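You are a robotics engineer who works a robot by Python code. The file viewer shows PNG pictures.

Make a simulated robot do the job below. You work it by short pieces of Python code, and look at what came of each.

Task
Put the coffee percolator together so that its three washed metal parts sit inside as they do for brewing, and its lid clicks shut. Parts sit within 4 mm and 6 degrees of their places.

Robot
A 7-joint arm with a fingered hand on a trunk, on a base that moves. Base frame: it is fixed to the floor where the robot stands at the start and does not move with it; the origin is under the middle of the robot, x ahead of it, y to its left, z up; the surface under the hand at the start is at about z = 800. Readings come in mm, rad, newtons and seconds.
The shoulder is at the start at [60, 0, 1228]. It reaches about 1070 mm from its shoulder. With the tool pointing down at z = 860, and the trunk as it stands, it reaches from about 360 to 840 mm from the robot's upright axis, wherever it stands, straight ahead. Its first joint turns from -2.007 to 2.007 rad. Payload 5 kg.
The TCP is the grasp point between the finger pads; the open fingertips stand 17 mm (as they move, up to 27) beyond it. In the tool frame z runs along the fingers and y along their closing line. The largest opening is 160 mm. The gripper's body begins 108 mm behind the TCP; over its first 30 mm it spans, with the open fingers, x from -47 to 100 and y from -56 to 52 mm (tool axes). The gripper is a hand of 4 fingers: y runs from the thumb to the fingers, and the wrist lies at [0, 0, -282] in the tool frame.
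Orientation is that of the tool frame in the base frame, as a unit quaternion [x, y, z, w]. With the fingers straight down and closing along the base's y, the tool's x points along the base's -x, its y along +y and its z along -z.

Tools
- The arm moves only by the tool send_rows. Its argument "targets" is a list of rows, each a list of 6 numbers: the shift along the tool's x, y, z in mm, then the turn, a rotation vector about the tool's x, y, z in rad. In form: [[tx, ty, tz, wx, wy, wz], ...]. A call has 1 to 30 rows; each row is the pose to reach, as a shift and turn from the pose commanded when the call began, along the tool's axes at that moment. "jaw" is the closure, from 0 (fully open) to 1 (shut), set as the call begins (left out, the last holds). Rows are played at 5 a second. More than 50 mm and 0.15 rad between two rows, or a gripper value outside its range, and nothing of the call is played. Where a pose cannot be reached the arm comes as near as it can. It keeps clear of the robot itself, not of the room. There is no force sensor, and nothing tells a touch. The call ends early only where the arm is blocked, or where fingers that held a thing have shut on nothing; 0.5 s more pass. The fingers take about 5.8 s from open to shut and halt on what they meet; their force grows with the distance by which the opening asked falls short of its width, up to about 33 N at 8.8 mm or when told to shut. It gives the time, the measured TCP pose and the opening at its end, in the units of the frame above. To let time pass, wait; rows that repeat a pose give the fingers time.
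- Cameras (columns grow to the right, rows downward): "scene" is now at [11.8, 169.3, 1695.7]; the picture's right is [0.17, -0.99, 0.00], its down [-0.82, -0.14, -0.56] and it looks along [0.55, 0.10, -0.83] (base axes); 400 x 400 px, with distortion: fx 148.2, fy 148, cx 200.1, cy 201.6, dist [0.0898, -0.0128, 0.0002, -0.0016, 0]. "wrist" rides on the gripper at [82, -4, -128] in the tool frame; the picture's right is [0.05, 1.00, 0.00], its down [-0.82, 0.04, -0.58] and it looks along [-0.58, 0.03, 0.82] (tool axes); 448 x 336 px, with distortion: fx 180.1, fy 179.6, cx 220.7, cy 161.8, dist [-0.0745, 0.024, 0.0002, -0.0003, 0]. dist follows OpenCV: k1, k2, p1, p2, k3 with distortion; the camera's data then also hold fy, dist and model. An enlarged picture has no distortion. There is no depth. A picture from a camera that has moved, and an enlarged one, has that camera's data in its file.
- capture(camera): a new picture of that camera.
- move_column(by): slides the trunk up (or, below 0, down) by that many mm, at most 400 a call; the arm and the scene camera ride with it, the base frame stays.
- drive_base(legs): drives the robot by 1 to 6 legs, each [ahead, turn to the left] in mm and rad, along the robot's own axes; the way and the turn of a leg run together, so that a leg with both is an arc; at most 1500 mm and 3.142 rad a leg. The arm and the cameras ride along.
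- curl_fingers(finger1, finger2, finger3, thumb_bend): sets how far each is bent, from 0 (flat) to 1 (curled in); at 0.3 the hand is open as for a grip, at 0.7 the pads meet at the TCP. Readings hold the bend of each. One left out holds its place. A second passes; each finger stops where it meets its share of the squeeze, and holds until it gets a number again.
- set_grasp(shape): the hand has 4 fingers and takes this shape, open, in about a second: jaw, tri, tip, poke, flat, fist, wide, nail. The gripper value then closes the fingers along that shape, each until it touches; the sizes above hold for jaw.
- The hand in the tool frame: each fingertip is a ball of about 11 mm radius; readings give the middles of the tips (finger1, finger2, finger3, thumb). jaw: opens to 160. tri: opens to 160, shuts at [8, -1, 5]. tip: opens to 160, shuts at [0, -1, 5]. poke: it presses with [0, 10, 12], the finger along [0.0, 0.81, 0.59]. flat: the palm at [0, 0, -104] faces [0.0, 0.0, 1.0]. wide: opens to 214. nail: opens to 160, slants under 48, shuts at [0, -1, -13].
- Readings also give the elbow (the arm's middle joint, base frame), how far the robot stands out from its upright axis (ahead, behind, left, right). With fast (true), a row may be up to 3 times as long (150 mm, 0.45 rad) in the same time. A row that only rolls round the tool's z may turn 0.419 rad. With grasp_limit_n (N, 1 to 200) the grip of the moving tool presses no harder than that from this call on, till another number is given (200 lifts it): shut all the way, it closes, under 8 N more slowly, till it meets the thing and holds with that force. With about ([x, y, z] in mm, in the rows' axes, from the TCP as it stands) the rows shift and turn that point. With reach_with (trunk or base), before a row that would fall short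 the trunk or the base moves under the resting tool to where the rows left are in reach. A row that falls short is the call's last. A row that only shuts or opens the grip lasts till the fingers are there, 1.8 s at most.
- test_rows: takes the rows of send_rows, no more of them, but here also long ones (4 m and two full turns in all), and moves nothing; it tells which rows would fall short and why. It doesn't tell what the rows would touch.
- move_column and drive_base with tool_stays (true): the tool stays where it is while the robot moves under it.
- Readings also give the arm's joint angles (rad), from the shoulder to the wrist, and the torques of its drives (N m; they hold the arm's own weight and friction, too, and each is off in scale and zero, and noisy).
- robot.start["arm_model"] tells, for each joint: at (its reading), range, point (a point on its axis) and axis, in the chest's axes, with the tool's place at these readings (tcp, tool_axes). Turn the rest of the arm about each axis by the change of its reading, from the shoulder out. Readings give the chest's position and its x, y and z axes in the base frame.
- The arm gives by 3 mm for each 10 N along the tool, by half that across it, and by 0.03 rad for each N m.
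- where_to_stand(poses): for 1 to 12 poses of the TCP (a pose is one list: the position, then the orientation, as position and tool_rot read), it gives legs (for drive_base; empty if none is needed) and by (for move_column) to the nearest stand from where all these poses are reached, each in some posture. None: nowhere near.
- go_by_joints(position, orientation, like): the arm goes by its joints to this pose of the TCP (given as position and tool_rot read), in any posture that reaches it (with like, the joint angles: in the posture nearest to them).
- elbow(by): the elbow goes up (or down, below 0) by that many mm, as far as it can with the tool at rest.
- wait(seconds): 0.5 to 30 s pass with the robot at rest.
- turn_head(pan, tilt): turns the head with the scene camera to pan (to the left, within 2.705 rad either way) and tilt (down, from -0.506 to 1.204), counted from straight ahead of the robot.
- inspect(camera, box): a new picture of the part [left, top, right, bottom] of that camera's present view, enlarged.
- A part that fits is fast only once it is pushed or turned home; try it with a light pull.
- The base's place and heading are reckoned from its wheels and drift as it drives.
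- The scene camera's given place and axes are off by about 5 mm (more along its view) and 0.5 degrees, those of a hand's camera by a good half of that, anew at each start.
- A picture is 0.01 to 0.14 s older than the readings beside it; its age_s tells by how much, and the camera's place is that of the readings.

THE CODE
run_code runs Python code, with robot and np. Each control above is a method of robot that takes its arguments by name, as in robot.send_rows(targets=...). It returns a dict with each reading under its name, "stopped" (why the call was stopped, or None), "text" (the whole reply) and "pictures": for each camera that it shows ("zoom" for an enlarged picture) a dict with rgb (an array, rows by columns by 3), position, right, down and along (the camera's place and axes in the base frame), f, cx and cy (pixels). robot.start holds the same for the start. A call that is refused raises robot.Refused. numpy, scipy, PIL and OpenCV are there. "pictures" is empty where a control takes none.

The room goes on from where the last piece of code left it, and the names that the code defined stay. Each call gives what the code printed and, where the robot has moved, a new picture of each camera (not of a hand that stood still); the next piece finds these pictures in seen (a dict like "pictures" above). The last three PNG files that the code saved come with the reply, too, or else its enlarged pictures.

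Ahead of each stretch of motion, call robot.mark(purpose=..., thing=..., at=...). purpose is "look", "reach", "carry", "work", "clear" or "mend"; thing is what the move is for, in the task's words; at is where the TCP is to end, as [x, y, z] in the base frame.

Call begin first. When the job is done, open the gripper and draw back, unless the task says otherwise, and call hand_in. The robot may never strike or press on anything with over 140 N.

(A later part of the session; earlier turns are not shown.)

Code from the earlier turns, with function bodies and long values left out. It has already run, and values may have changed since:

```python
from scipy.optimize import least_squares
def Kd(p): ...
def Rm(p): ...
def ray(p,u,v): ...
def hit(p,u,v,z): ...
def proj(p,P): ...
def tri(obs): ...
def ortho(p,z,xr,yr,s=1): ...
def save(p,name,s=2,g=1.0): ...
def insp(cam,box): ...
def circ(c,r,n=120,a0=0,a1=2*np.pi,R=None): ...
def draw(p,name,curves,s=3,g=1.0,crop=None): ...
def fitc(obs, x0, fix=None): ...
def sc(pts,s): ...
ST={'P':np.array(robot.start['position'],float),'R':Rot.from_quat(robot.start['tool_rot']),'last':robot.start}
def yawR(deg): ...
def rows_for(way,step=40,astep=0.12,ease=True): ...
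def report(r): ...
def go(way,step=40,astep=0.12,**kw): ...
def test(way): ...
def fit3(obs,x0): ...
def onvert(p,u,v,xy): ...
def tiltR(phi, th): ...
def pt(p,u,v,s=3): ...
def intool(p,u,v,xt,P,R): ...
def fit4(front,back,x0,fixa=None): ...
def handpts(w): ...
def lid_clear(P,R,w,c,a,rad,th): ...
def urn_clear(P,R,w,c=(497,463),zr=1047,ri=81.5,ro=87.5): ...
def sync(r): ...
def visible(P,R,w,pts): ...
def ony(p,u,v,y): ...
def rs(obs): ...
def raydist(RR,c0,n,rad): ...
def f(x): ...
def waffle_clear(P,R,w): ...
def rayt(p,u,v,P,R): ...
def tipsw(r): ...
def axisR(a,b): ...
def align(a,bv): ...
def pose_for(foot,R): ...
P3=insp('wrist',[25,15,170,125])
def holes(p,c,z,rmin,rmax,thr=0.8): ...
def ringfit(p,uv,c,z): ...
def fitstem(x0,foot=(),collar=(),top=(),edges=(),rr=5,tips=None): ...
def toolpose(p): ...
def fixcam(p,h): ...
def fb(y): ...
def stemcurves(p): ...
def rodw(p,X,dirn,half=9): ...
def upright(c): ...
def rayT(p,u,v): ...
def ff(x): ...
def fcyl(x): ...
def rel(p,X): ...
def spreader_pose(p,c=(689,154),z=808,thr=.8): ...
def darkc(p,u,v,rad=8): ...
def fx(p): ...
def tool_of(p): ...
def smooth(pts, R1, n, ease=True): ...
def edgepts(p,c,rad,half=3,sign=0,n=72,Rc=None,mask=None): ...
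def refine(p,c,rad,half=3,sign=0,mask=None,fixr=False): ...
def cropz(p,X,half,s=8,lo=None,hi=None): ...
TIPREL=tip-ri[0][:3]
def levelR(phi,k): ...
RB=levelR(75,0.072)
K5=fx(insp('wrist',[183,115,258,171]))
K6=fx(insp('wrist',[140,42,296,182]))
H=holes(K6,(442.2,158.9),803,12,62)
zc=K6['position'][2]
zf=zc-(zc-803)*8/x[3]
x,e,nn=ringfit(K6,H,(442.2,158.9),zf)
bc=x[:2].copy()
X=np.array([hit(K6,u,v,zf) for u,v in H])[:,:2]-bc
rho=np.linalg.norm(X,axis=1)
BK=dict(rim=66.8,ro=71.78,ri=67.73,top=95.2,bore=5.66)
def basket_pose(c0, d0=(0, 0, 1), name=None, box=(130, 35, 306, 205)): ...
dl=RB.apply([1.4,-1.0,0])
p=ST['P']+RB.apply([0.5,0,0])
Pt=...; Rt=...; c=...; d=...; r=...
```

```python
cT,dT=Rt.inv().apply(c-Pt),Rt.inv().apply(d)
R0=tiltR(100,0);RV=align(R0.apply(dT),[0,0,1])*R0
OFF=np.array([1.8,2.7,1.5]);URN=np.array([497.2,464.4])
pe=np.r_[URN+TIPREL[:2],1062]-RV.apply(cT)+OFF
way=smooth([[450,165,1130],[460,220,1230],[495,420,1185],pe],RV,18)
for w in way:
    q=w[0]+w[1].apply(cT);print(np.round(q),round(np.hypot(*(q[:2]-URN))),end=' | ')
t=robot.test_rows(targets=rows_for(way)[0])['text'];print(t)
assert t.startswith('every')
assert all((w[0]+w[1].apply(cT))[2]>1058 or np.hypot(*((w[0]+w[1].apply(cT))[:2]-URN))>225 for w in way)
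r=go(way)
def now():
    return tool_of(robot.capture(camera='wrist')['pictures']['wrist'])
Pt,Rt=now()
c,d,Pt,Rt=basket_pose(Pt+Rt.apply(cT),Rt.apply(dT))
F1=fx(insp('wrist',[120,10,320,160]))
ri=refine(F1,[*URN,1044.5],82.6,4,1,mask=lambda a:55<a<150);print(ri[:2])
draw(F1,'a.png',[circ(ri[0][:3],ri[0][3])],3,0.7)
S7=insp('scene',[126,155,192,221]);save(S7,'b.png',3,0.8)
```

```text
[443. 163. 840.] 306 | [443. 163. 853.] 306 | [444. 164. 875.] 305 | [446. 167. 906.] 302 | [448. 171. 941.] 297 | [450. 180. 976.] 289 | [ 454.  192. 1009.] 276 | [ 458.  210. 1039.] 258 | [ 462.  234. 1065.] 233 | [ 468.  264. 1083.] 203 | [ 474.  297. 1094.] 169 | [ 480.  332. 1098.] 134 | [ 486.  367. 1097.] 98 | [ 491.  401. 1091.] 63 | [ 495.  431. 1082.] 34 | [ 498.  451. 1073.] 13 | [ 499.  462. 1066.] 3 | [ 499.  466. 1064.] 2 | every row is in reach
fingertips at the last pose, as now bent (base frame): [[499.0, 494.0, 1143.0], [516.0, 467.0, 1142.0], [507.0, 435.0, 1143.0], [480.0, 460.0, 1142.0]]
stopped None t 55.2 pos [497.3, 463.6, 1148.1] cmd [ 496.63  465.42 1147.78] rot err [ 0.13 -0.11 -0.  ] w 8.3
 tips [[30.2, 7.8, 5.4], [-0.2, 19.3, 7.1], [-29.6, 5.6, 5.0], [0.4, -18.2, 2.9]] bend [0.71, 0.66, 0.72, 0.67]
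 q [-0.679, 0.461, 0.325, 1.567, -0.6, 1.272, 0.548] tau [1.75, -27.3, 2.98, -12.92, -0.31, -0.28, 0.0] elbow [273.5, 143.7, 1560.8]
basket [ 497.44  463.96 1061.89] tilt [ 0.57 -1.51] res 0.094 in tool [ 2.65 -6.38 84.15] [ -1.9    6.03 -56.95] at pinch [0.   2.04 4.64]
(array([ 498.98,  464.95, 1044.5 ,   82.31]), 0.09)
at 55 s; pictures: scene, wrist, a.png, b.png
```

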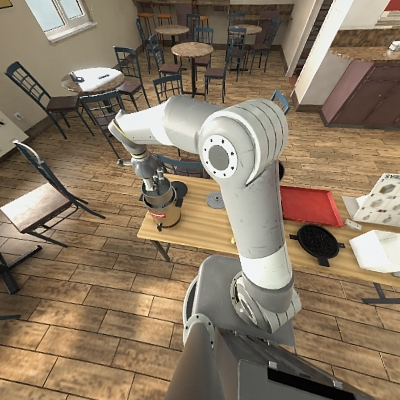

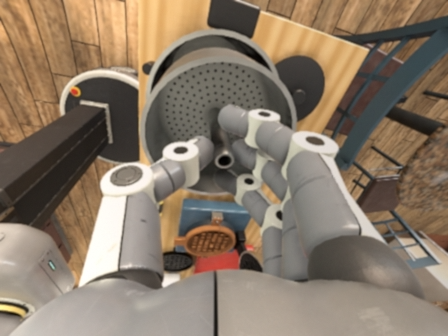

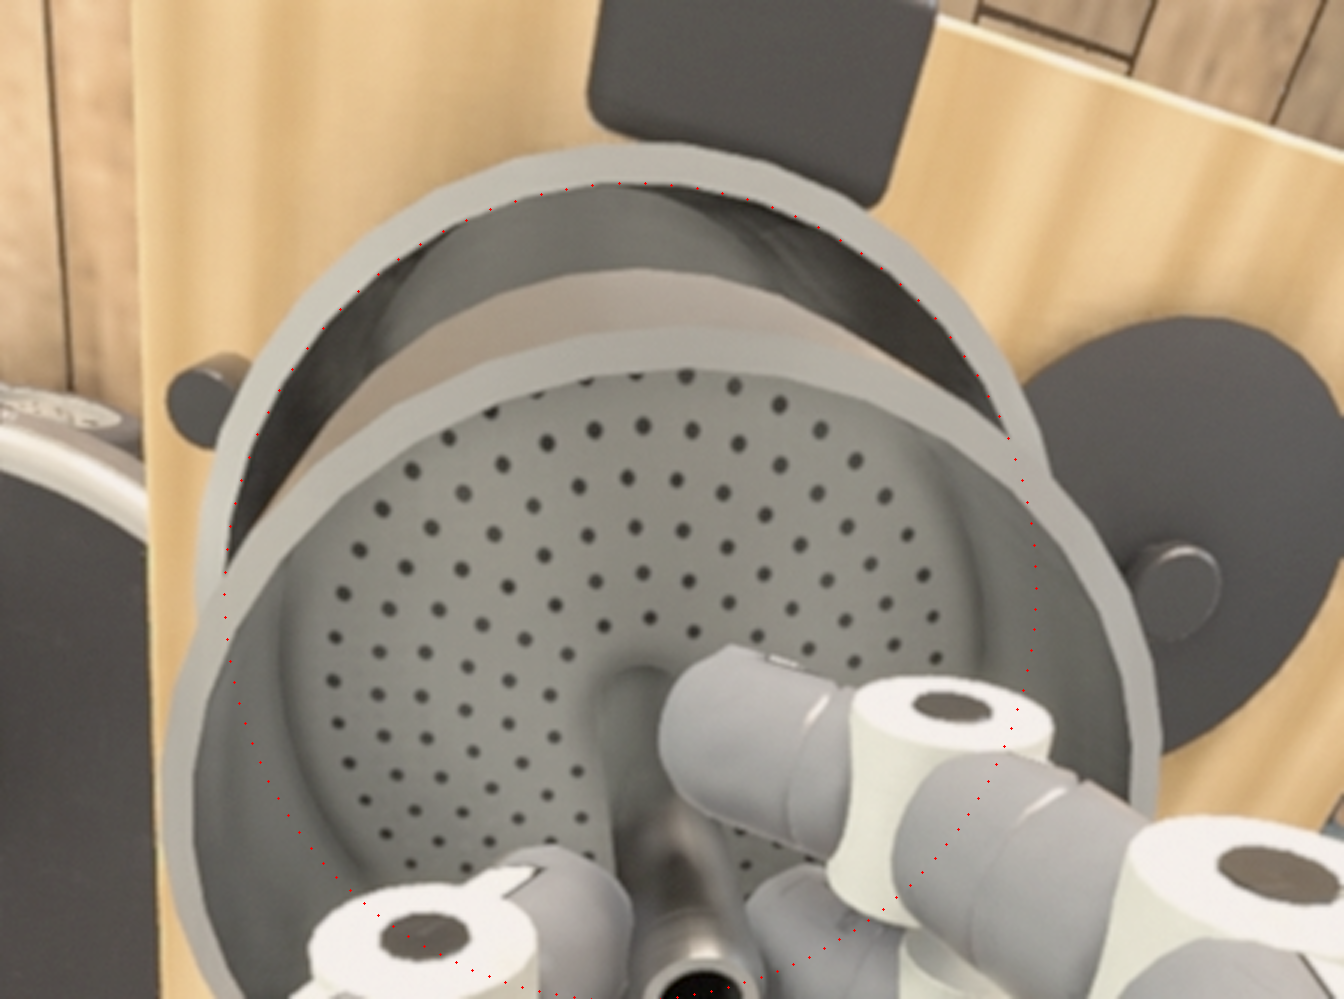

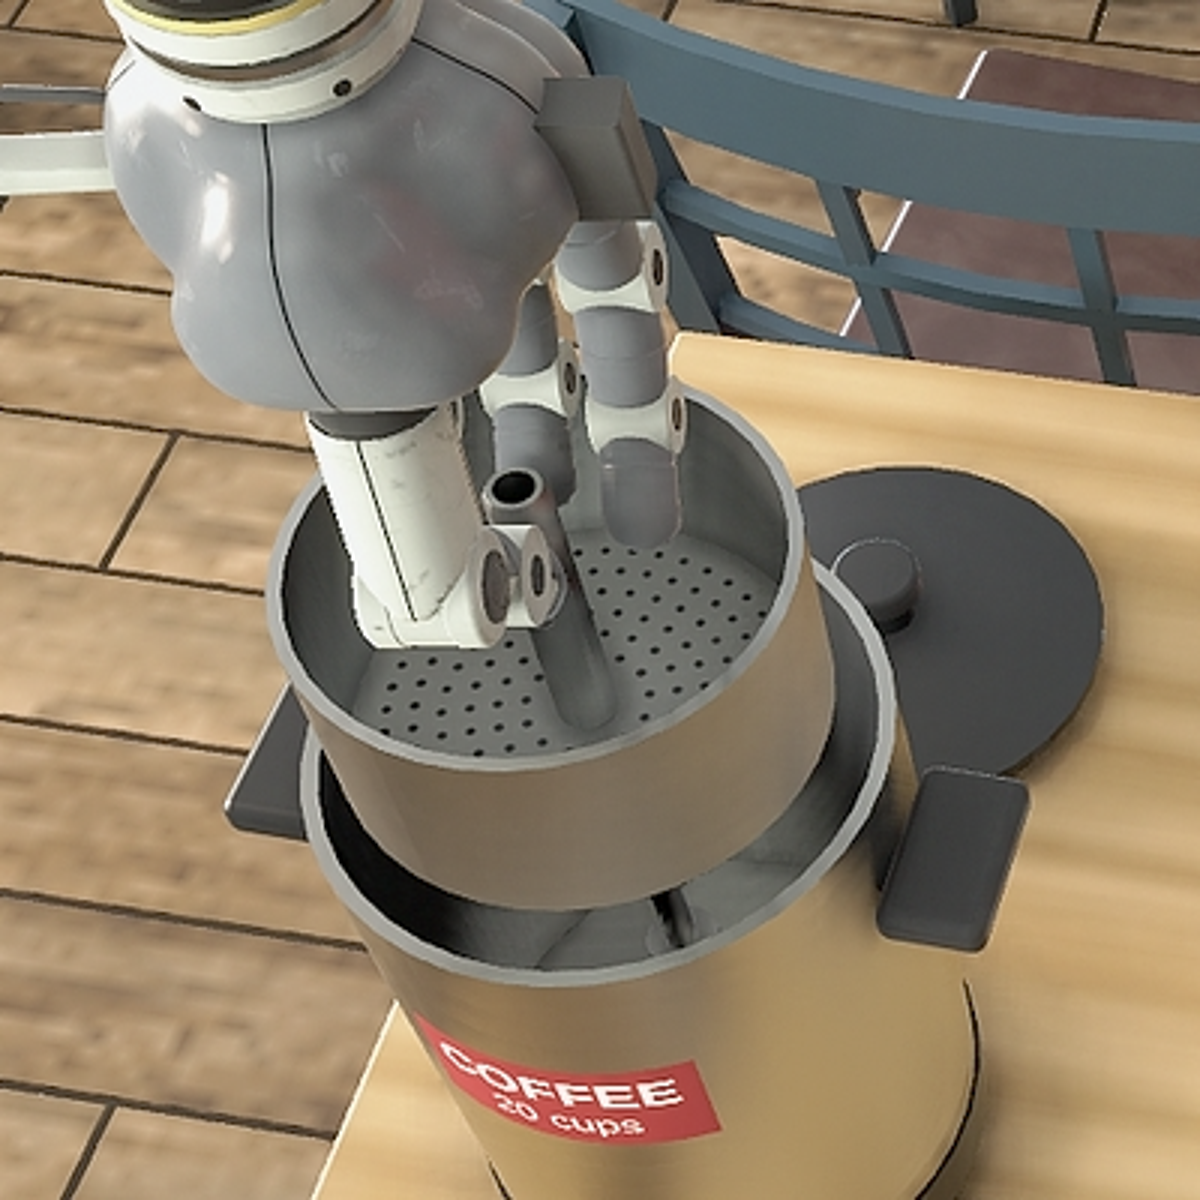

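```python
def rim_now(mask=lambda a:35<a<175,name=None):
    F=fx(insp('wrist',[90,10,350,205]))
    x,e,pts=refine(F,[*URN,1044.5],82.6,4,1,mask=mask)
    x2,e2=fitc([(F,pts)],x,{3:82.6})
    print('rim',x,'with known radius',x2,round(e2,2),len(pts))
    if name: draw(F,name,[circ(x[:3],x[3])],3,0.7)
    return x2[:3]
rc=rim_now()
A=align(d,[0,0,1]);tgt=np.r_[rc[:2]+TIPREL[:2],rc[2]+0.5]
p=ST['P']+(tgt-c)+(A.apply(Pt-c)-(Pt-c));print(p-ST['P'])
cT,dT=Rt.inv().apply(c-Pt),Rt.inv().apply(d)
r=go(smooth([p],A*ST['R'],5))
Pt,Rt=now();c,d,Pt,Rt=basket_pose(Pt+Rt.apply(cT),Rt.apply(dT));rc=rim_now(name='a.png');print('bore - tip',c-(rc+TIPREL))
```

```text
rim [ 499.11  464.51 1044.5    82.69] with known radius [ 499.07  464.59 1044.78   82.6 ] 0.21 27
[  0.78   1.62 -16.59]
stopped None t 56.3 pos [498.3, 464.0, 1131.2] cmd [ 497.41  467.04 1131.2 ] rot err [ 0.13 -0.08  0.08] w 7.4
 tips [[30.2, 7.8, 5.4], [-0.2, 19.3, 7.1], [-29.6, 5.6, 5.0], [0.2, -17.6, 3.5]] bend [0.71, 0.66, 0.72, 0.67]
 q [-0.703, 0.492, 0.312, 1.564, -0.628, 1.26, 0.579] tau [1.3, -26.91, 2.16, -12.37, -0.33, -0.22, 0.05] elbow [279.8, 151.4, 1549.4]
basket [ 499.06  461.69 1045.15] tilt [-0.74  1.47] res 0.088 in tool [ 0.22 -6.11 84.45] [ -0.15   5.63 -57.02] at pinch [0.01 1.75 4.84]
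rim [ 497.48  464.33 1044.5    82.24] with known radius [ 497.64  463.97 1043.59   82.6 ] 0.2 27
bore - tip [ 1.45 -1.04  8.41]
at 56 s; pictures: scene, wrist, a.png
```

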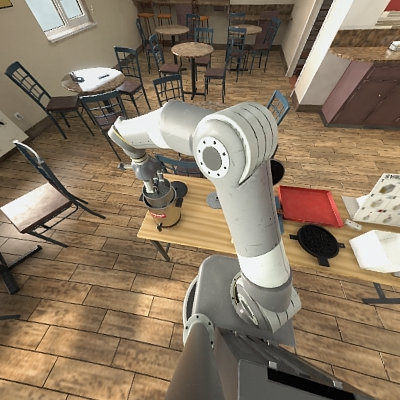

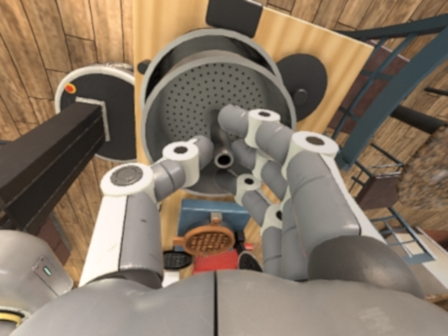

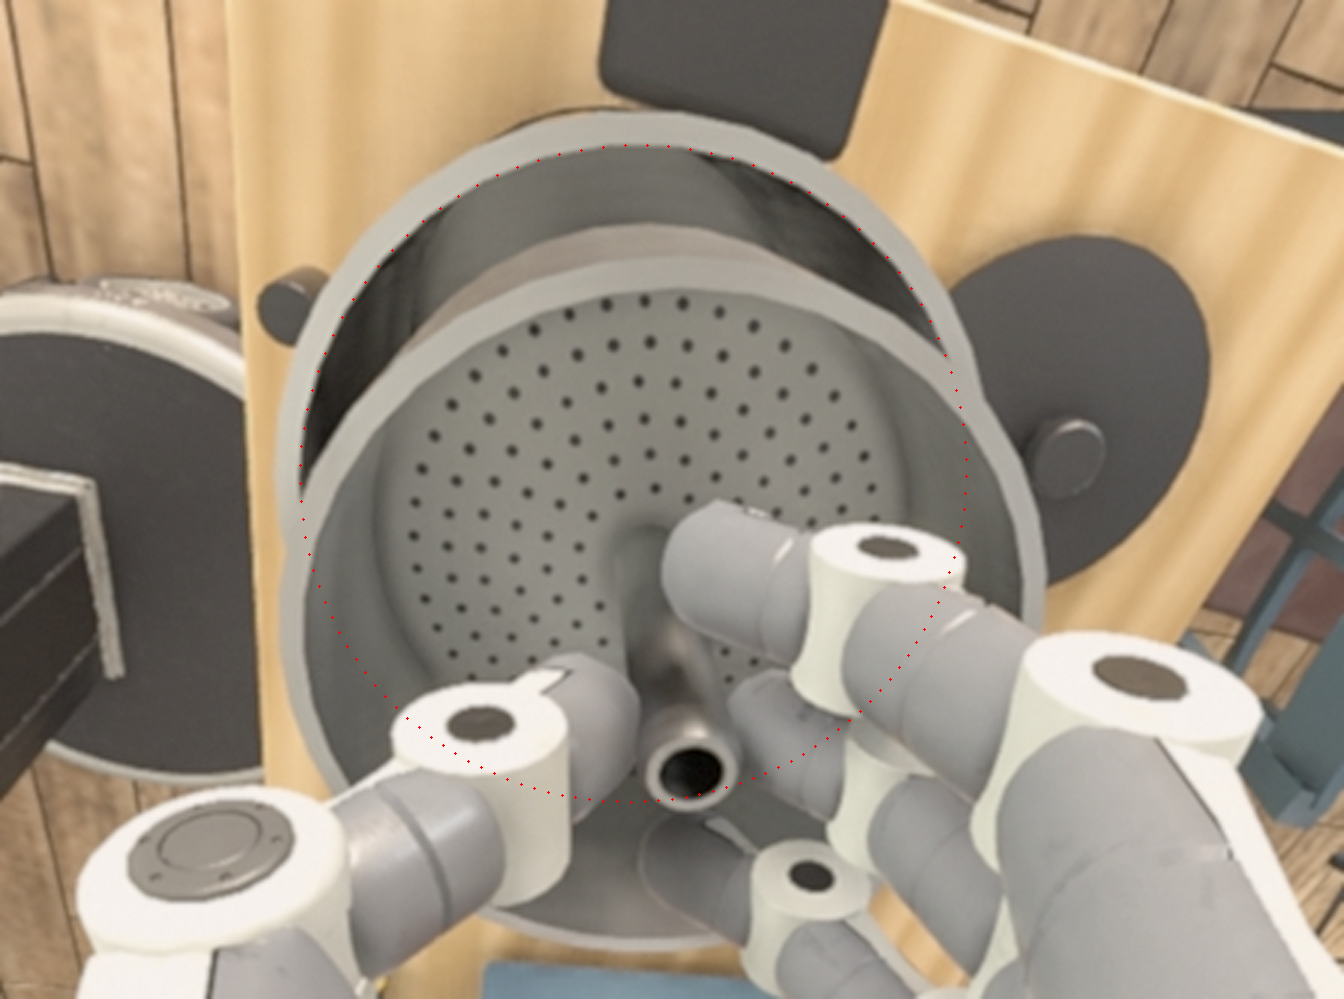

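```python
import time
for i in range(3):
    c,d,Pt,Rt=basket_pose(c,d);time.sleep(0.17)
print(robot.capture(camera='wrist')['text'])
rc=rim_now();print('bore - tip',c-(rc+TIPREL))
S8=insp('scene',[126,155,192,221]);save(S8,'b.png',2,0.8)
```

```text
basket [ 499.06  461.69 1045.15] tilt [-0.74  1.47] res 0.091 in tool [ 0.22 -6.11 84.46] [ -0.15   5.63 -57.02] at pinch [0.01 1.75 4.84]
basket [ 499.06  461.69 1045.15] tilt [-0.74  1.47] res 0.089 in tool [ 0.22 -6.11 84.46] [ -0.15   5.63 -57.02] at pinch [0.01 1.75 4.84]
basket [ 499.06  461.69 1045.14] tilt [-0.73  1.46] res 0.085 in tool [ 0.22 -6.11 84.47] [ -0.16   5.64 -57.02] at pinch [-0.    1.76  4.86]
taken
rim [ 497.63  464.03 1044.5    82.51] with known radius [ 497.67  463.95 1044.29   82.6 ] 0.13 26
bore - tip [ 1.41 -1.02  7.69]
at 56 s; pictures: b.png
```

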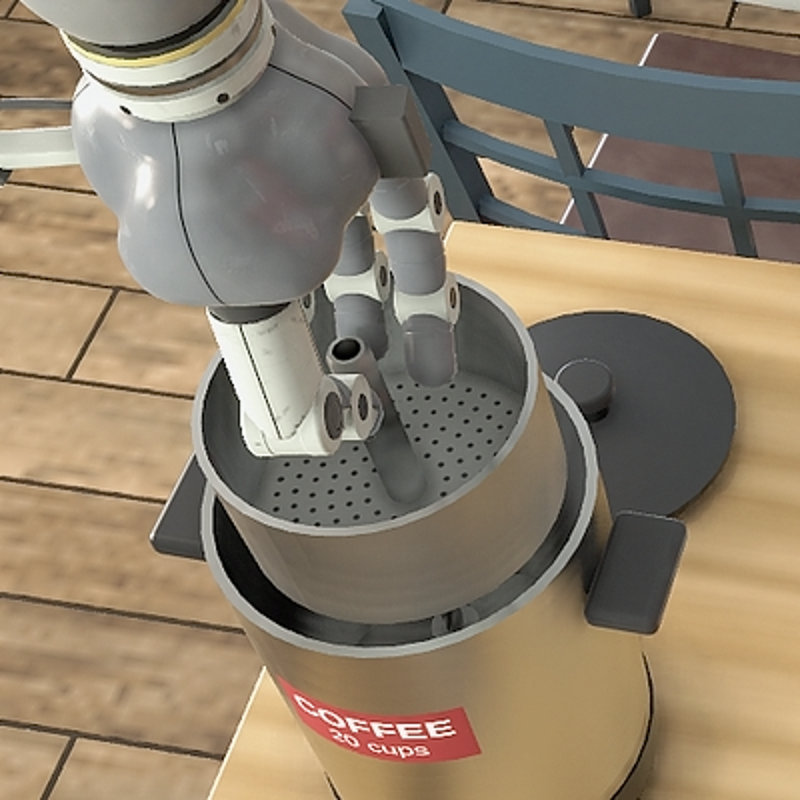

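```python
p=ST['P']+[-1.2,-0.3,-2]
r=go([(p,None,3),(p+[0,0,-11],None,2.75)])
cT,dT=Rt.inv().apply(c-Pt),Rt.inv().apply(d)
Pt,Rt=now();c,d,Pt,Rt=basket_pose(Pt+Rt.apply(cT),Rt.apply(dT),name='a.png');rc=rim_now();print('bore - tip',c-(rc+TIPREL))
```

```text
stopped None t 57.8 pos [496.9, 466.1, 1117.4] cmd [ 496.21  466.74 1118.2 ] rot err [0.21 0.01 0.09] w 7.4
 tips [[30.2, 7.8, 5.4], [-0.2, 19.3, 7.1], [-29.6, 5.6, 5.0], [0.2, -17.6, 3.5]] bend [0.71, 0.66, 0.72, 0.67]
 q [-0.705, 0.503, 0.311, 1.581, -0.623, 1.225, 0.6] tau [1.4, -27.24, 2.53, -12.95, -0.42, -0.15, -0.04] elbow [283.7, 152.4, 1546.9]
basket [ 497.86  462.85 1031.87] tilt [-0.72  0.82] res 0.09 in tool [ 1.19 -5.94 84.5 ] [ -0.84   5.52 -57.03] at pinch [0.01 1.76 4.88]
rim [ 497.37  464.35 1044.5    82.39] with known radius [ 497.46  464.14 1044.     82.6 ] 0.1 26
bore - tip [ 0.42 -0.05 -5.3 ]
at 58 s; pictures: scene, wrist, a.png
```

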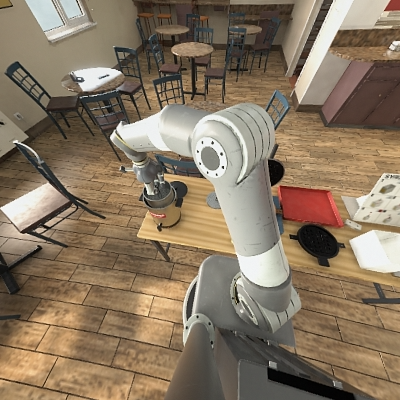

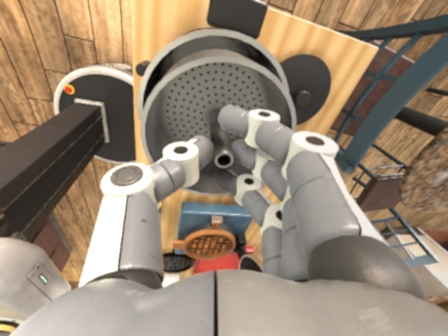

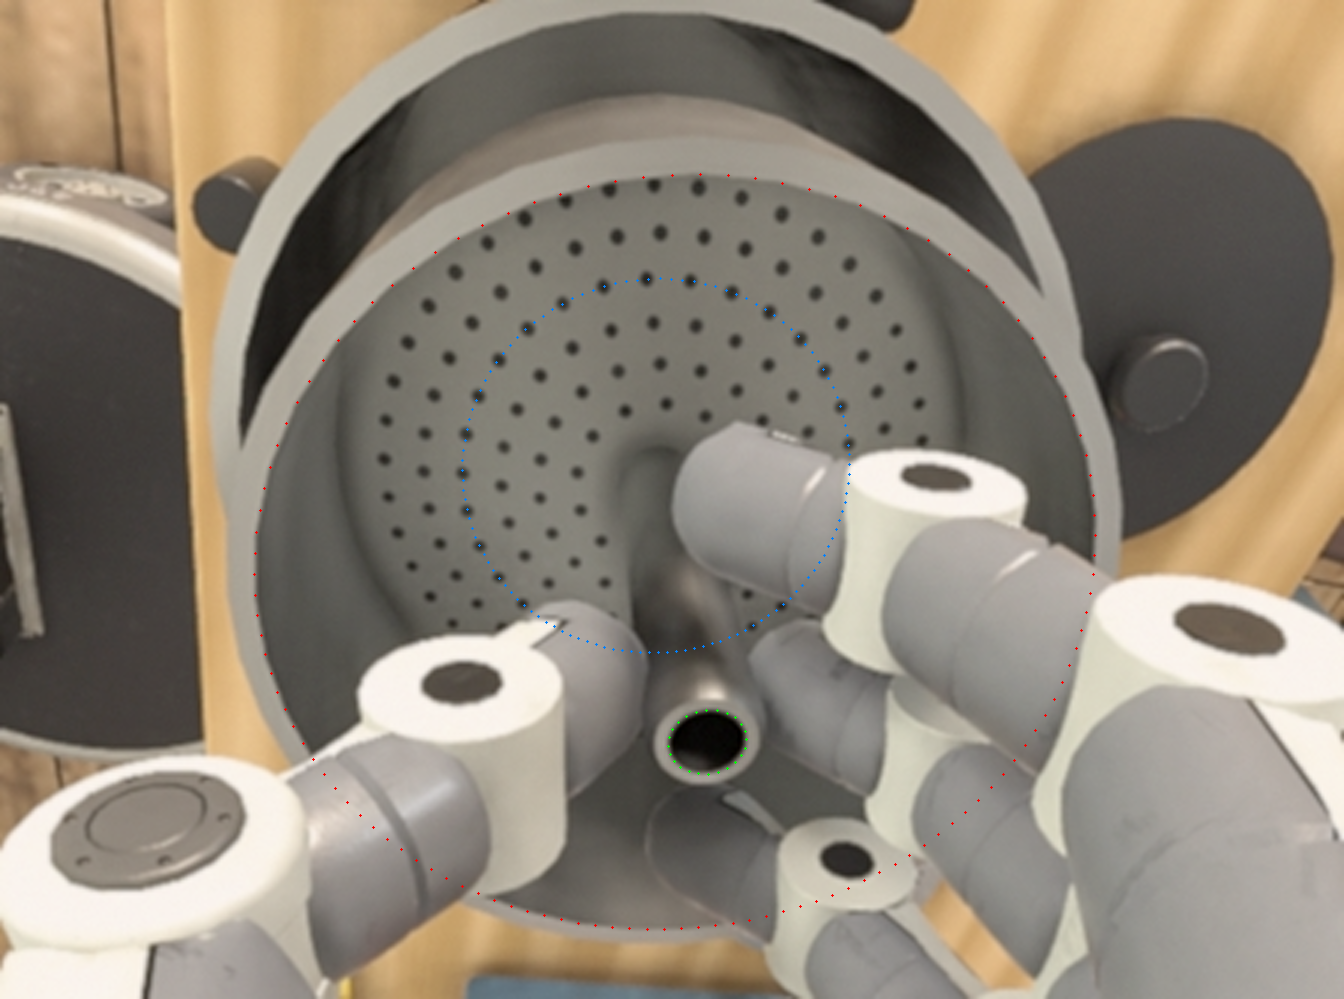

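```python
p=ST['P']+[0.6,-1.1,-101.5]
r=go(smooth([ST['P']+[0.6,-1.1,-10],p],ST['R'],13))
cT,dT=Rt.inv().apply(c-Pt),Rt.inv().apply(d)
Pt,Rt=now();c,d,Pt,Rt=basket_pose(Pt+Rt.apply(cT),Rt.apply(dT),name='a.png');rc=rim_now();print('floor - tip',c-(rc+TIPREL))
```

```text
stopped None t 60.6 pos [497.6, 464.7, 1016.7] cmd [ 496.81  465.64 1016.7 ] rot err [ 0.22 -0.15  0.18] w 7.5
 tips [[30.2, 7.8, 5.4], [0.1, 19.4, 6.8], [-29.6, 5.6, 5.0], [0.2, -17.6, 3.5]] bend [0.71, 0.66, 0.72, 0.67]
 q [-0.707, 0.628, 0.304, 1.667, -0.632, 0.99, 0.754] tau [0.82, -26.2, 2.66, -9.33, -0.24, -0.12, 0.04] elbow [313.3, 180.0, 1513.5]
basket [499.34 462.08 931.53] tilt [-0.07  0.06] res 0.087 in tool [ 2.25 -6.43 82.89] [ -1.66   6.08 -56.95] at pinch [-0.07  2.06  3.38]
rim [ 498.98  465.22 1044.5    81.64] with known radius [ 499.39  464.29 1043.38   82.6 ] 0.09 27
floor - tip [  -0.02   -0.97 -105.  ]
at 61 s; pictures: scene, wrist, a.png
```

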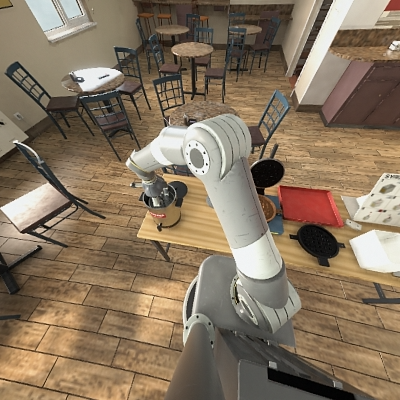

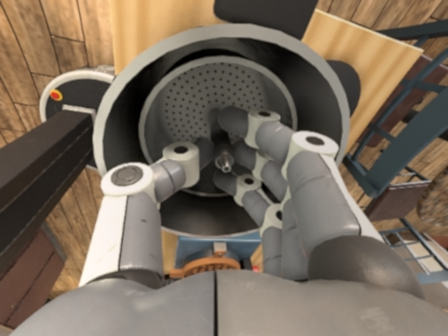

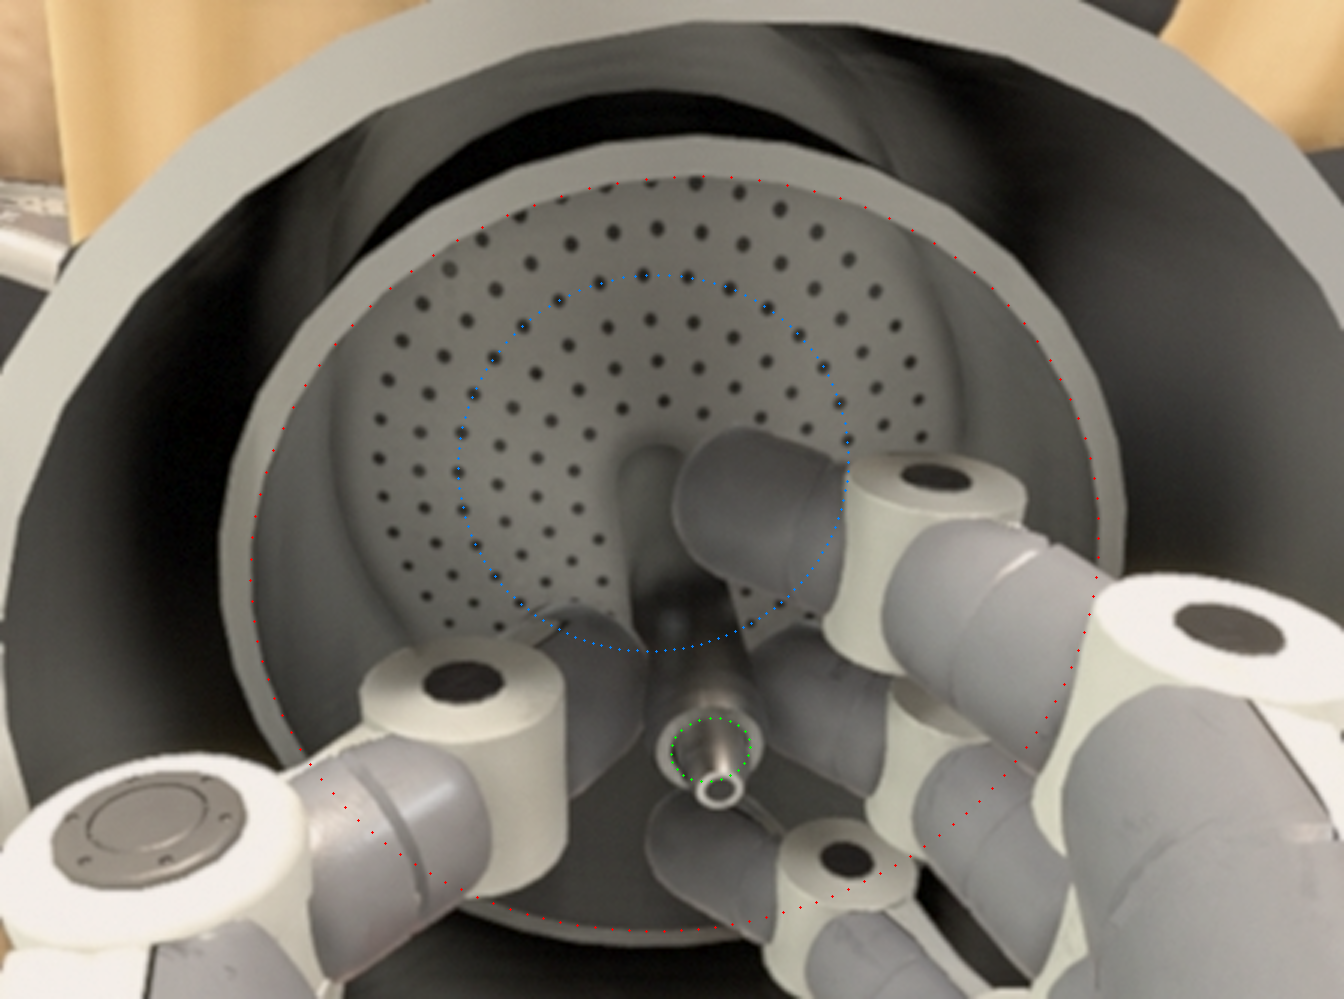

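```python
p=ST['P']+[0,0,75]
robot.mark(purpose='clear',thing='percolator basket',at=[float(v) for v in p])
r=go([(ST['P'],None)]+smooth([p],levelR(100,0.06),6),jaw=0.77)
c,d,Pt,Rt=basket_pose(c,d,name='a.png');rc=rim_now();print('basket - rim',c-rc)
E8=fx(insp('wrist',[185,90,257,160]));save(E8,'b.png',3,0.6)
h3=sc([(652,700),(680,668),(735,660),(810,682),(860,740),(840,778),(790,789),(700,762)],3)
print('hub',fitc([(fx(P3),h3)],[690,153,828,14],{3:14}),[fitc([(fx(P3),h3)],[690,153,z,14],{2:z})[0] for z in (826,828,830)],spreader_pose(fx(P3)))
```

```text
stopped None t 63.3 pos [497.7, 463.5, 1089.4] cmd [ 496.81  465.64 1091.7 ] rot err [-0.13 -0.16  0.22] w 37.8
 tips [[30.2, 29.0, 6.2], [0.0, 28.8, 6.3], [-29.9, 28.7, 6.2], [-0.4, -30.9, 4.4]] bend [0.61, 0.61, 0.61, 0.61]
 q [-0.656, 0.541, 0.344, 1.599, -0.586, 1.175, 0.592] tau [0.74, -26.86, 2.73, -12.15, -0.4, -0.06, -0.01] elbow [297.3, 152.6, 1538.9]
basket [497.07 462.94 932.93] tilt [0.16 0.05] res 0.082 in tool [  0.59  -7.62 156.33] [ -0.13   3.77 -57.18] at pinch [ 0.4  -2.36 76.5 ]
rim [ 497.23  464.86 1044.5    82.69] with known radius [ 497.2   464.94 1044.7    82.6 ] 0.1 27
basket - rim [  -0.12   -2.   -111.77]
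hub (array([691.72, 153.14, 830.31,  14.  ]), 0.11838495573104632) [array([686.88, 153.02, 826.  ,  14.29]), array([689.12, 153.08, 828.  ,  14.16]), array([691.37, 153.13, 830.  ,  14.02])] (array([690.5 , 153.29, 808.76]), array([ 0.05,  0.01, -0.04]), np.int64(182), np.float64(0.23224203017957984))
at 63 s; pictures: scene, wrist, a.png, b.png
```

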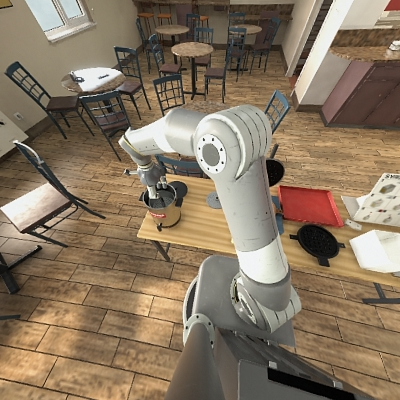

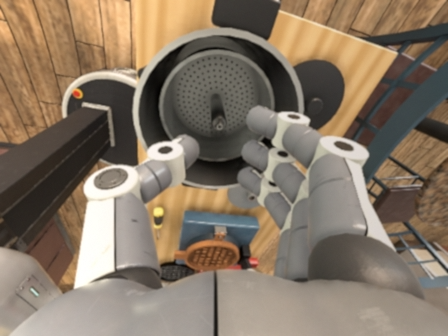

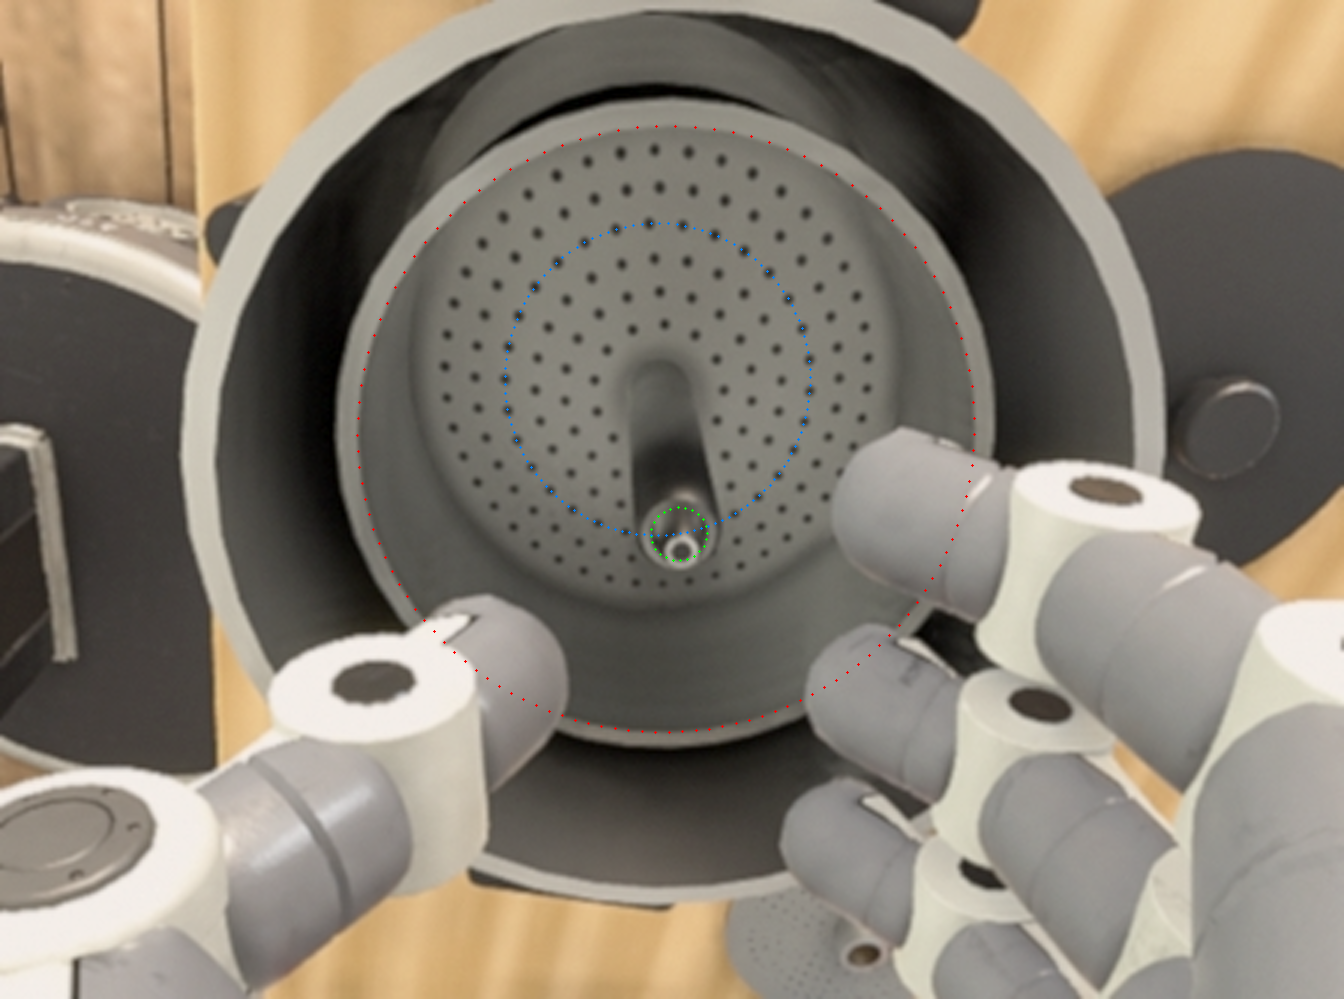

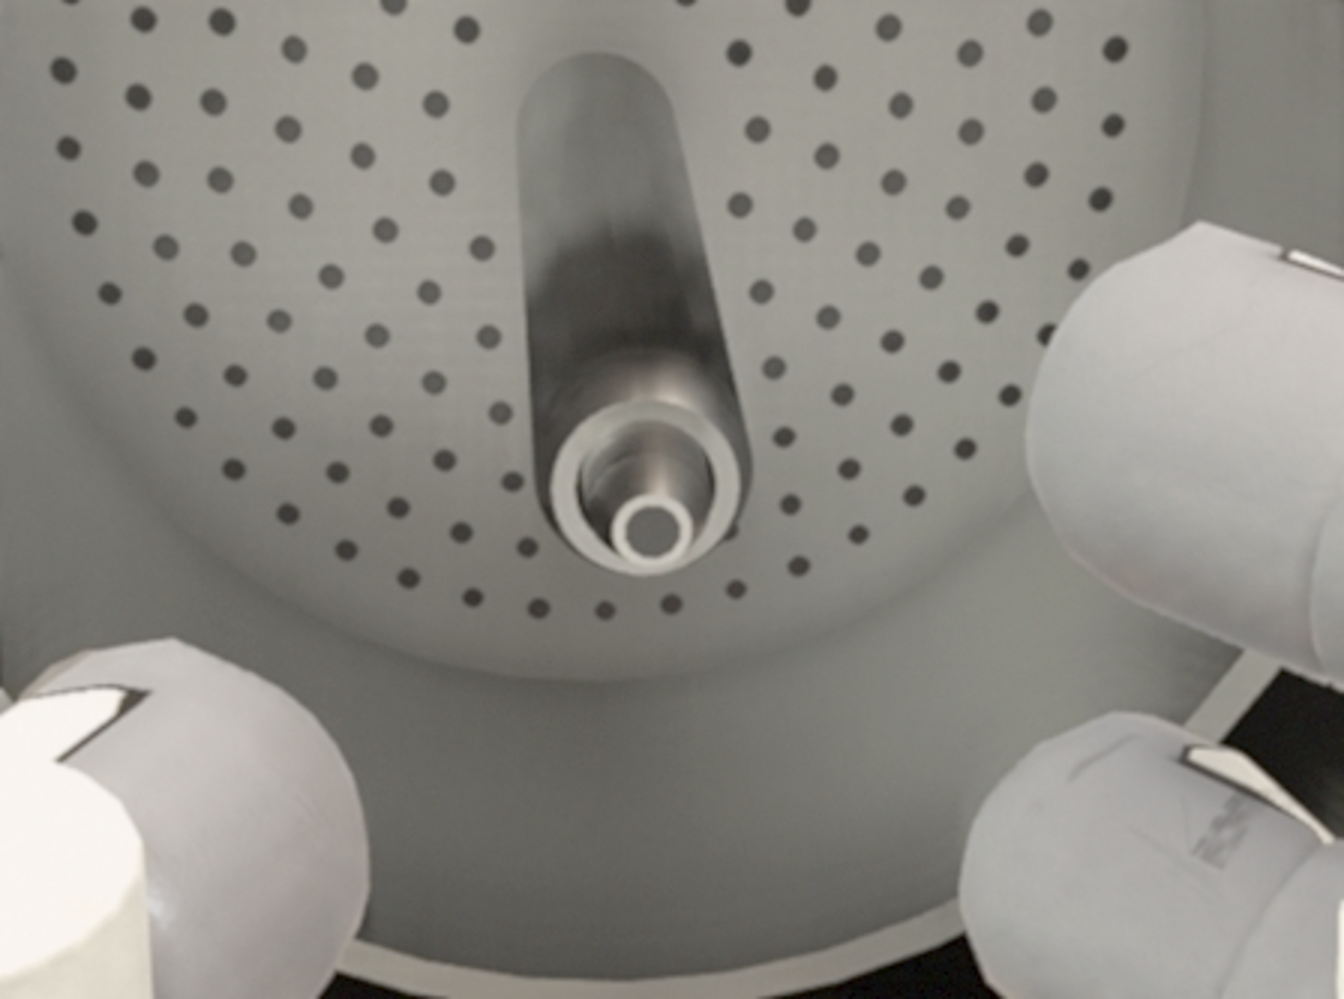

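```python
BREL=c-rc
RS=levelR(65,0.07);OFF=np.array([1.0,2.7,1.5]);PINB=np.array([0.3,0.5,5.2])
G=np.array([689.2,154.5,821])-RS.apply(PINB)+OFF
way=smooth([[600,300,1110],G+[0,0,220],G+[0,0,28]],RS,16)
t=robot.test_rows(targets=rows_for(way)[0])['text'];print(t,[round(urn_clear(w[0],w[1],46)) for w in way]);assert t.startswith('every')
robot.mark(purpose='reach',thing='percolator spreader plate',at=[float(v) for v in G])
r=go(way,jaw=0.73)
SP=dict(top=20.5,bore=9.55,ro=77.0)
def spr_pose(c0,d0=(0,0,1),name=None,box=(105,40,335,212)):
    p0=insp('wrist',box);p=fx(p0);o=p['position'];c=np.array(c0,float);d=np.array(d0,float)
    Pt,Rt=tool_of(p0);ph=np.degrees(np.arctan2(*Rt.apply([1,0,0])[1::-1]))
    for half in (5,2,1.5):
        Rc=align([0,0,1],d).as_matrix()
        m=lambda a:-60<(a-ph+180)%360-180<70
        E=[(edgepts(p,c,SP['ro'],min(half,4),0,Rc=Rc,mask=m),0,SP['ro'],0.5),(edgepts(p,c+d*SP['top'],SP['bore'],min(half,3.5),1,36,Rc=Rc),SP['top'],SP['bore'],1 if half>2 else .3)]
        H=holes(p,c,c[2],18,65);Wh=np.array([ray(p,*h) for h in H]);E=[(np.array([ray(p,*h) for h in e]),s,rad,w) for e,s,rad,w in E if len(e)]
        def rad(W,c0,d): return np.linalg.norm(o+W*(((c0-o)@d)/(W@d))[:,None]-c0,axis=1)
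        def f(x):
            d=axisR(x[3],x[4]).apply([0,0,1]);rh=rad(Wh,x[:3],d)
            return np.concatenate([2*((rh-22+4)%8-4)]+[w*(rad(W,x[:3]+d*s,d)-r_) for W,s,r_,w in E])
        s=least_squares(f,np.r_[c,align([0,0,1],d).as_rotvec()[:2]],x_scale=[1,1,1,.01,.01],loss='cauchy',f_scale=half/5)
        c,d=s.x[:3],axisR(*s.x[3:]).apply([0,0,1])
    Rc=align([0,0,1],d).as_matrix()
    if name: draw(p,name,[circ(c,SP['ro'],R=Rc),circ(c+d*SP['top'],SP['bore'],24,R=Rc),circ(c,46,R=Rc)],3,0.8)
    print('spreader',c,'tilt',np.degrees(d[:2]),'res',round(np.median(abs(s.fun)),3),len(H),'in tool',Rt.inv().apply(c-Pt),Rt.inv().apply(d)*57.3,'at pinch',Rt.inv().apply(c+d*13-Pt))
    return c,d,Pt,Rt
c,d,Pt,Rt=spr_pose([689.2,154.5,808],name='a.png')
```

```text
every row is in reach
fingertips at the last pose, as now bent (base frame): [[730.0, 170.0, 852.0], [717.0, 143.0, 852.0], [705.0, 116.0, 852.0], [663.0, 168.0, 850.0]] [42, 35, 33, 30, 31, 55, 87, 116, 144, 164, 174, 185, 195, 198, 198, 198]
stopped None t 66.9 pos [690.1, 156.1, 854.9] cmd [689.29 157.29 855.65] rot err [ 0.02 -0.15  0.16] w 43.6
 tips [[30.3, 31.5, 5.7], [0.3, 31.7, 6.4], [-30.1, 33.2, 5.9], [-0.6, -34.9, 3.8]] bend [0.59, 0.59, 0.59, 0.59]
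 q [-0.225, 0.881, 0.08, 1.681, -0.365, 0.618, 0.726] tau [0.77, -31.69, 1.16, -8.49, -0.28, -0.23, 0.03] elbow [435.5, 78.1, 1441.0]
spreader [689.48 153.01 807.53] tilt [0.21 0.03] res 0.054 155 in tool [-0.45 -1.74 46.18] [  0.25   4.27 -57.14] at pinch [-0.4  -0.77 33.21]
at 67 s; pictures: scene, wrist, a.png
```

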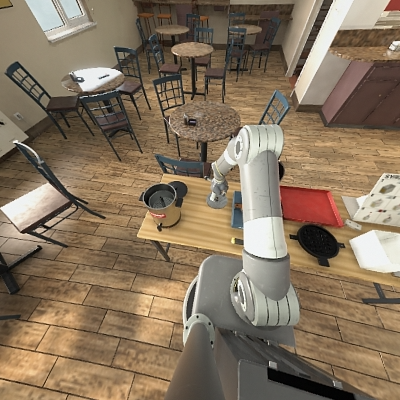

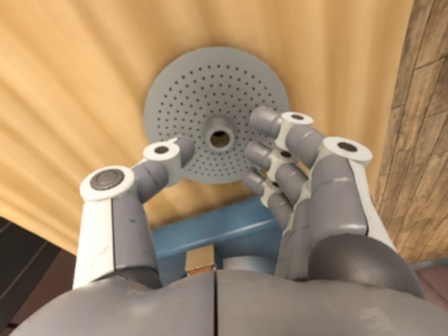

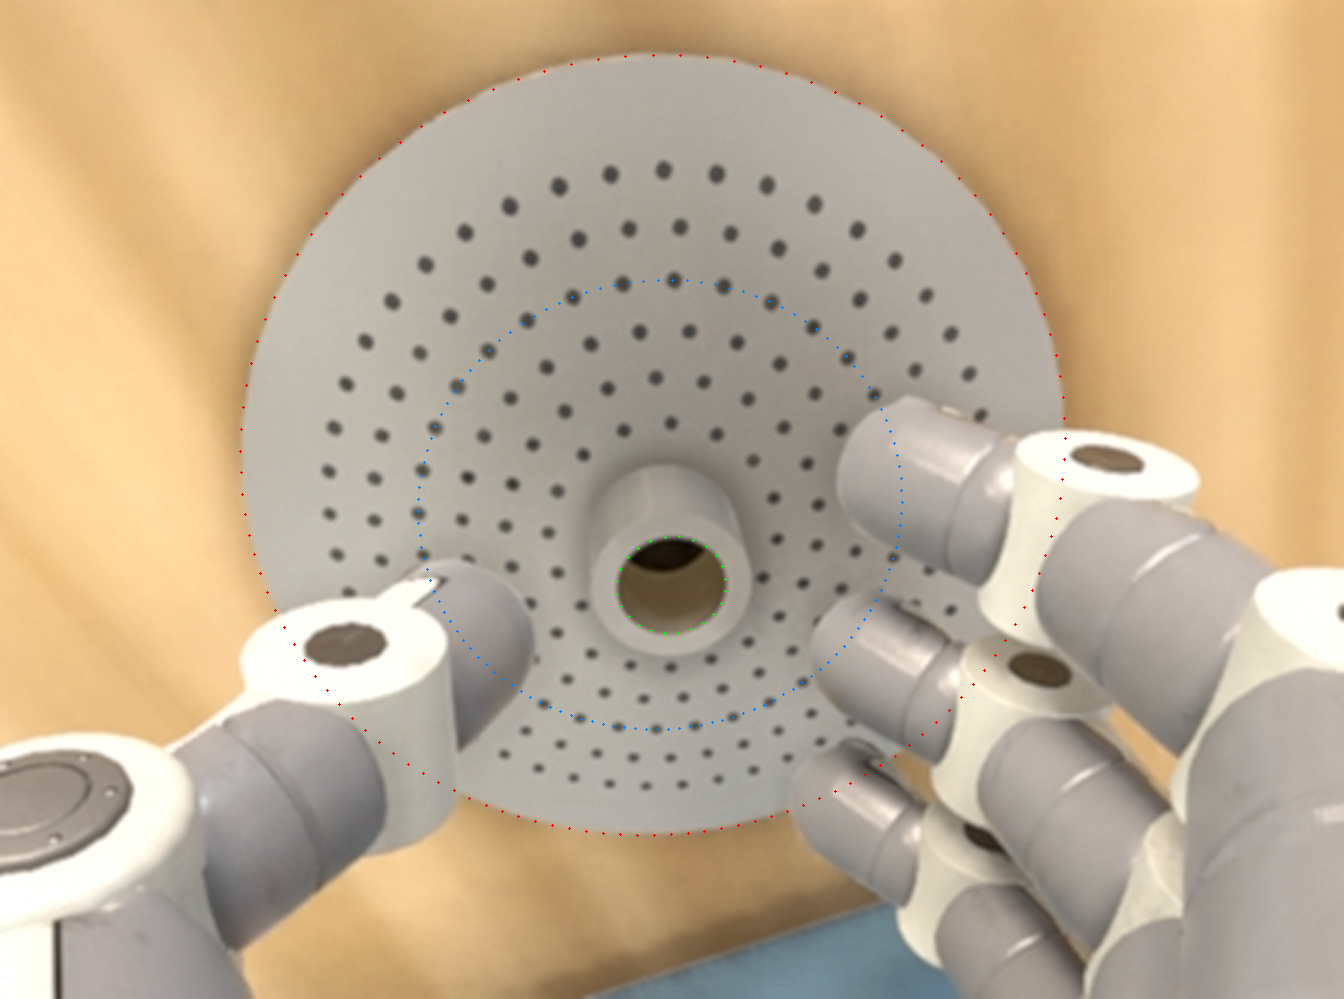

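```python
dl=(c+d*13.7)-(Pt+Rt.apply([0.5,0.7,5.2]));print(dl)
r=go(smooth([ST['P']+dl],RS,6),jaw=0.77)
c,d,Pt,Rt=spr_pose(c,d)
e_=Rt.inv().apply(c+d*13-Pt)
if abs(e_[0]-.4)<1.5 and 4.0<e_[2]<8:
    r=go([(ST['P'],None)]*2,jaw=1.0,grasp_limit_n=7)
    c,d,Pt,Rt=spr_pose(c,d,name='b.png')
    if abs(Rt.inv().apply(c+d*13-Pt)[0])<2.5 and 43<r['fingertips'][1][1]-r['fingertips'][3][1]<50 and r['fingertips'][0][1]<16:
        robot.mark(purpose='carry',thing='percolator spreader plate',at=[497,465,1022])
        cT,dT=Rt.inv().apply(c-Pt),Rt.inv().apply(d)
        r=go(smooth([ST['P']+[0,0,30]],RS,5))
        Pt,Rt=now();c,d,Pt,Rt=spr_pose(Pt+Rt.apply(cT),Rt.apply(dT),name='a.png')
```

```text
[  0.14  -0.98 -27.35]
stopped None t 68.2 pos [689.5, 154.4, 828.7] cmd [689.43 156.31 828.3 ] rot err [ 0.18 -0.19  0.16] w 37.0
 tips [[29.8, 29.1, 6.3], [0.1, 28.7, 5.7], [-29.6, 29.2, 5.5], [-0.8, -31.2, 3.9]] bend [0.61, 0.61, 0.61, 0.61]
 q [-0.23, 0.935, 0.072, 1.662, -0.358, 0.578, 0.74] tau [0.19, -28.75, 1.87, -7.9, -0.16, -0.18, 0.05] elbow [445.9, 81.0, 1427.6]
spreader [689.06 154.68 807.86] tilt [ 0.12 -0.15] res 0.058 141 in tool [ 0.41 -0.19 20.24] [  0.22   4.24 -57.14] at pinch [0.46 0.78 7.27]
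stopped None t 71.0 pos [689.9, 155.7, 827.0] cmd [689.43 156.31 828.3 ] rot err [ 0.24 -0.28  0.26] w 14.3
 tips [[29.7, 4.7, 4.6], [0.1, 25.3, 6.9], [-29.7, 7.2, 4.3], [-0.4, -21.8, 2.8]] bend [0.72, 0.63, 0.71, 0.65]
 q [-0.232, 0.935, 0.07, 1.663, -0.358, 0.572, 0.744] tau [0.91, -31.61, 1.05, -8.33, -0.28, -0.21, 0.06] elbow [448.6, 84.6, 1426.2]
spreader [691.8  152.93 806.21] tilt [ 0.13 -0.12] res 0.056 117 in tool [ 0.02  2.2  19.14] [  0.22   4.33 -57.14] at pinch [0.07 3.18 6.18]
stopped None t 72.3 pos [690.5, 154.9, 857.8] cmd [689.43 156.31 858.3 ] rot err [ 0.24 -0.28  0.26] w 14.4
 tips [[29.7, 4.7, 4.6], [0.1, 25.0, 5.7], [-29.7, 7.2, 4.3], [-0.4, -21.8, 2.8]] bend [0.72, 0.63, 0.71, 0.65]
 q [-0.225, 0.876, 0.077, 1.684, -0.36, 0.62, 0.717] tau [1.31, -31.15, 1.56, -9.38, -0.27, -0.05, -0.04] elbow [437.8, 76.7, 1444.8]
spreader [692.14 152.86 837.43] tilt [ 0.2 -0.4] res 0.059 117 in tool [ 0.04  2.07 19.26] [  0.1    4.52 -57.12] at pinch [0.06 3.1  6.3 ]
at 72 s; pictures: scene, wrist, b.png, a.png
```

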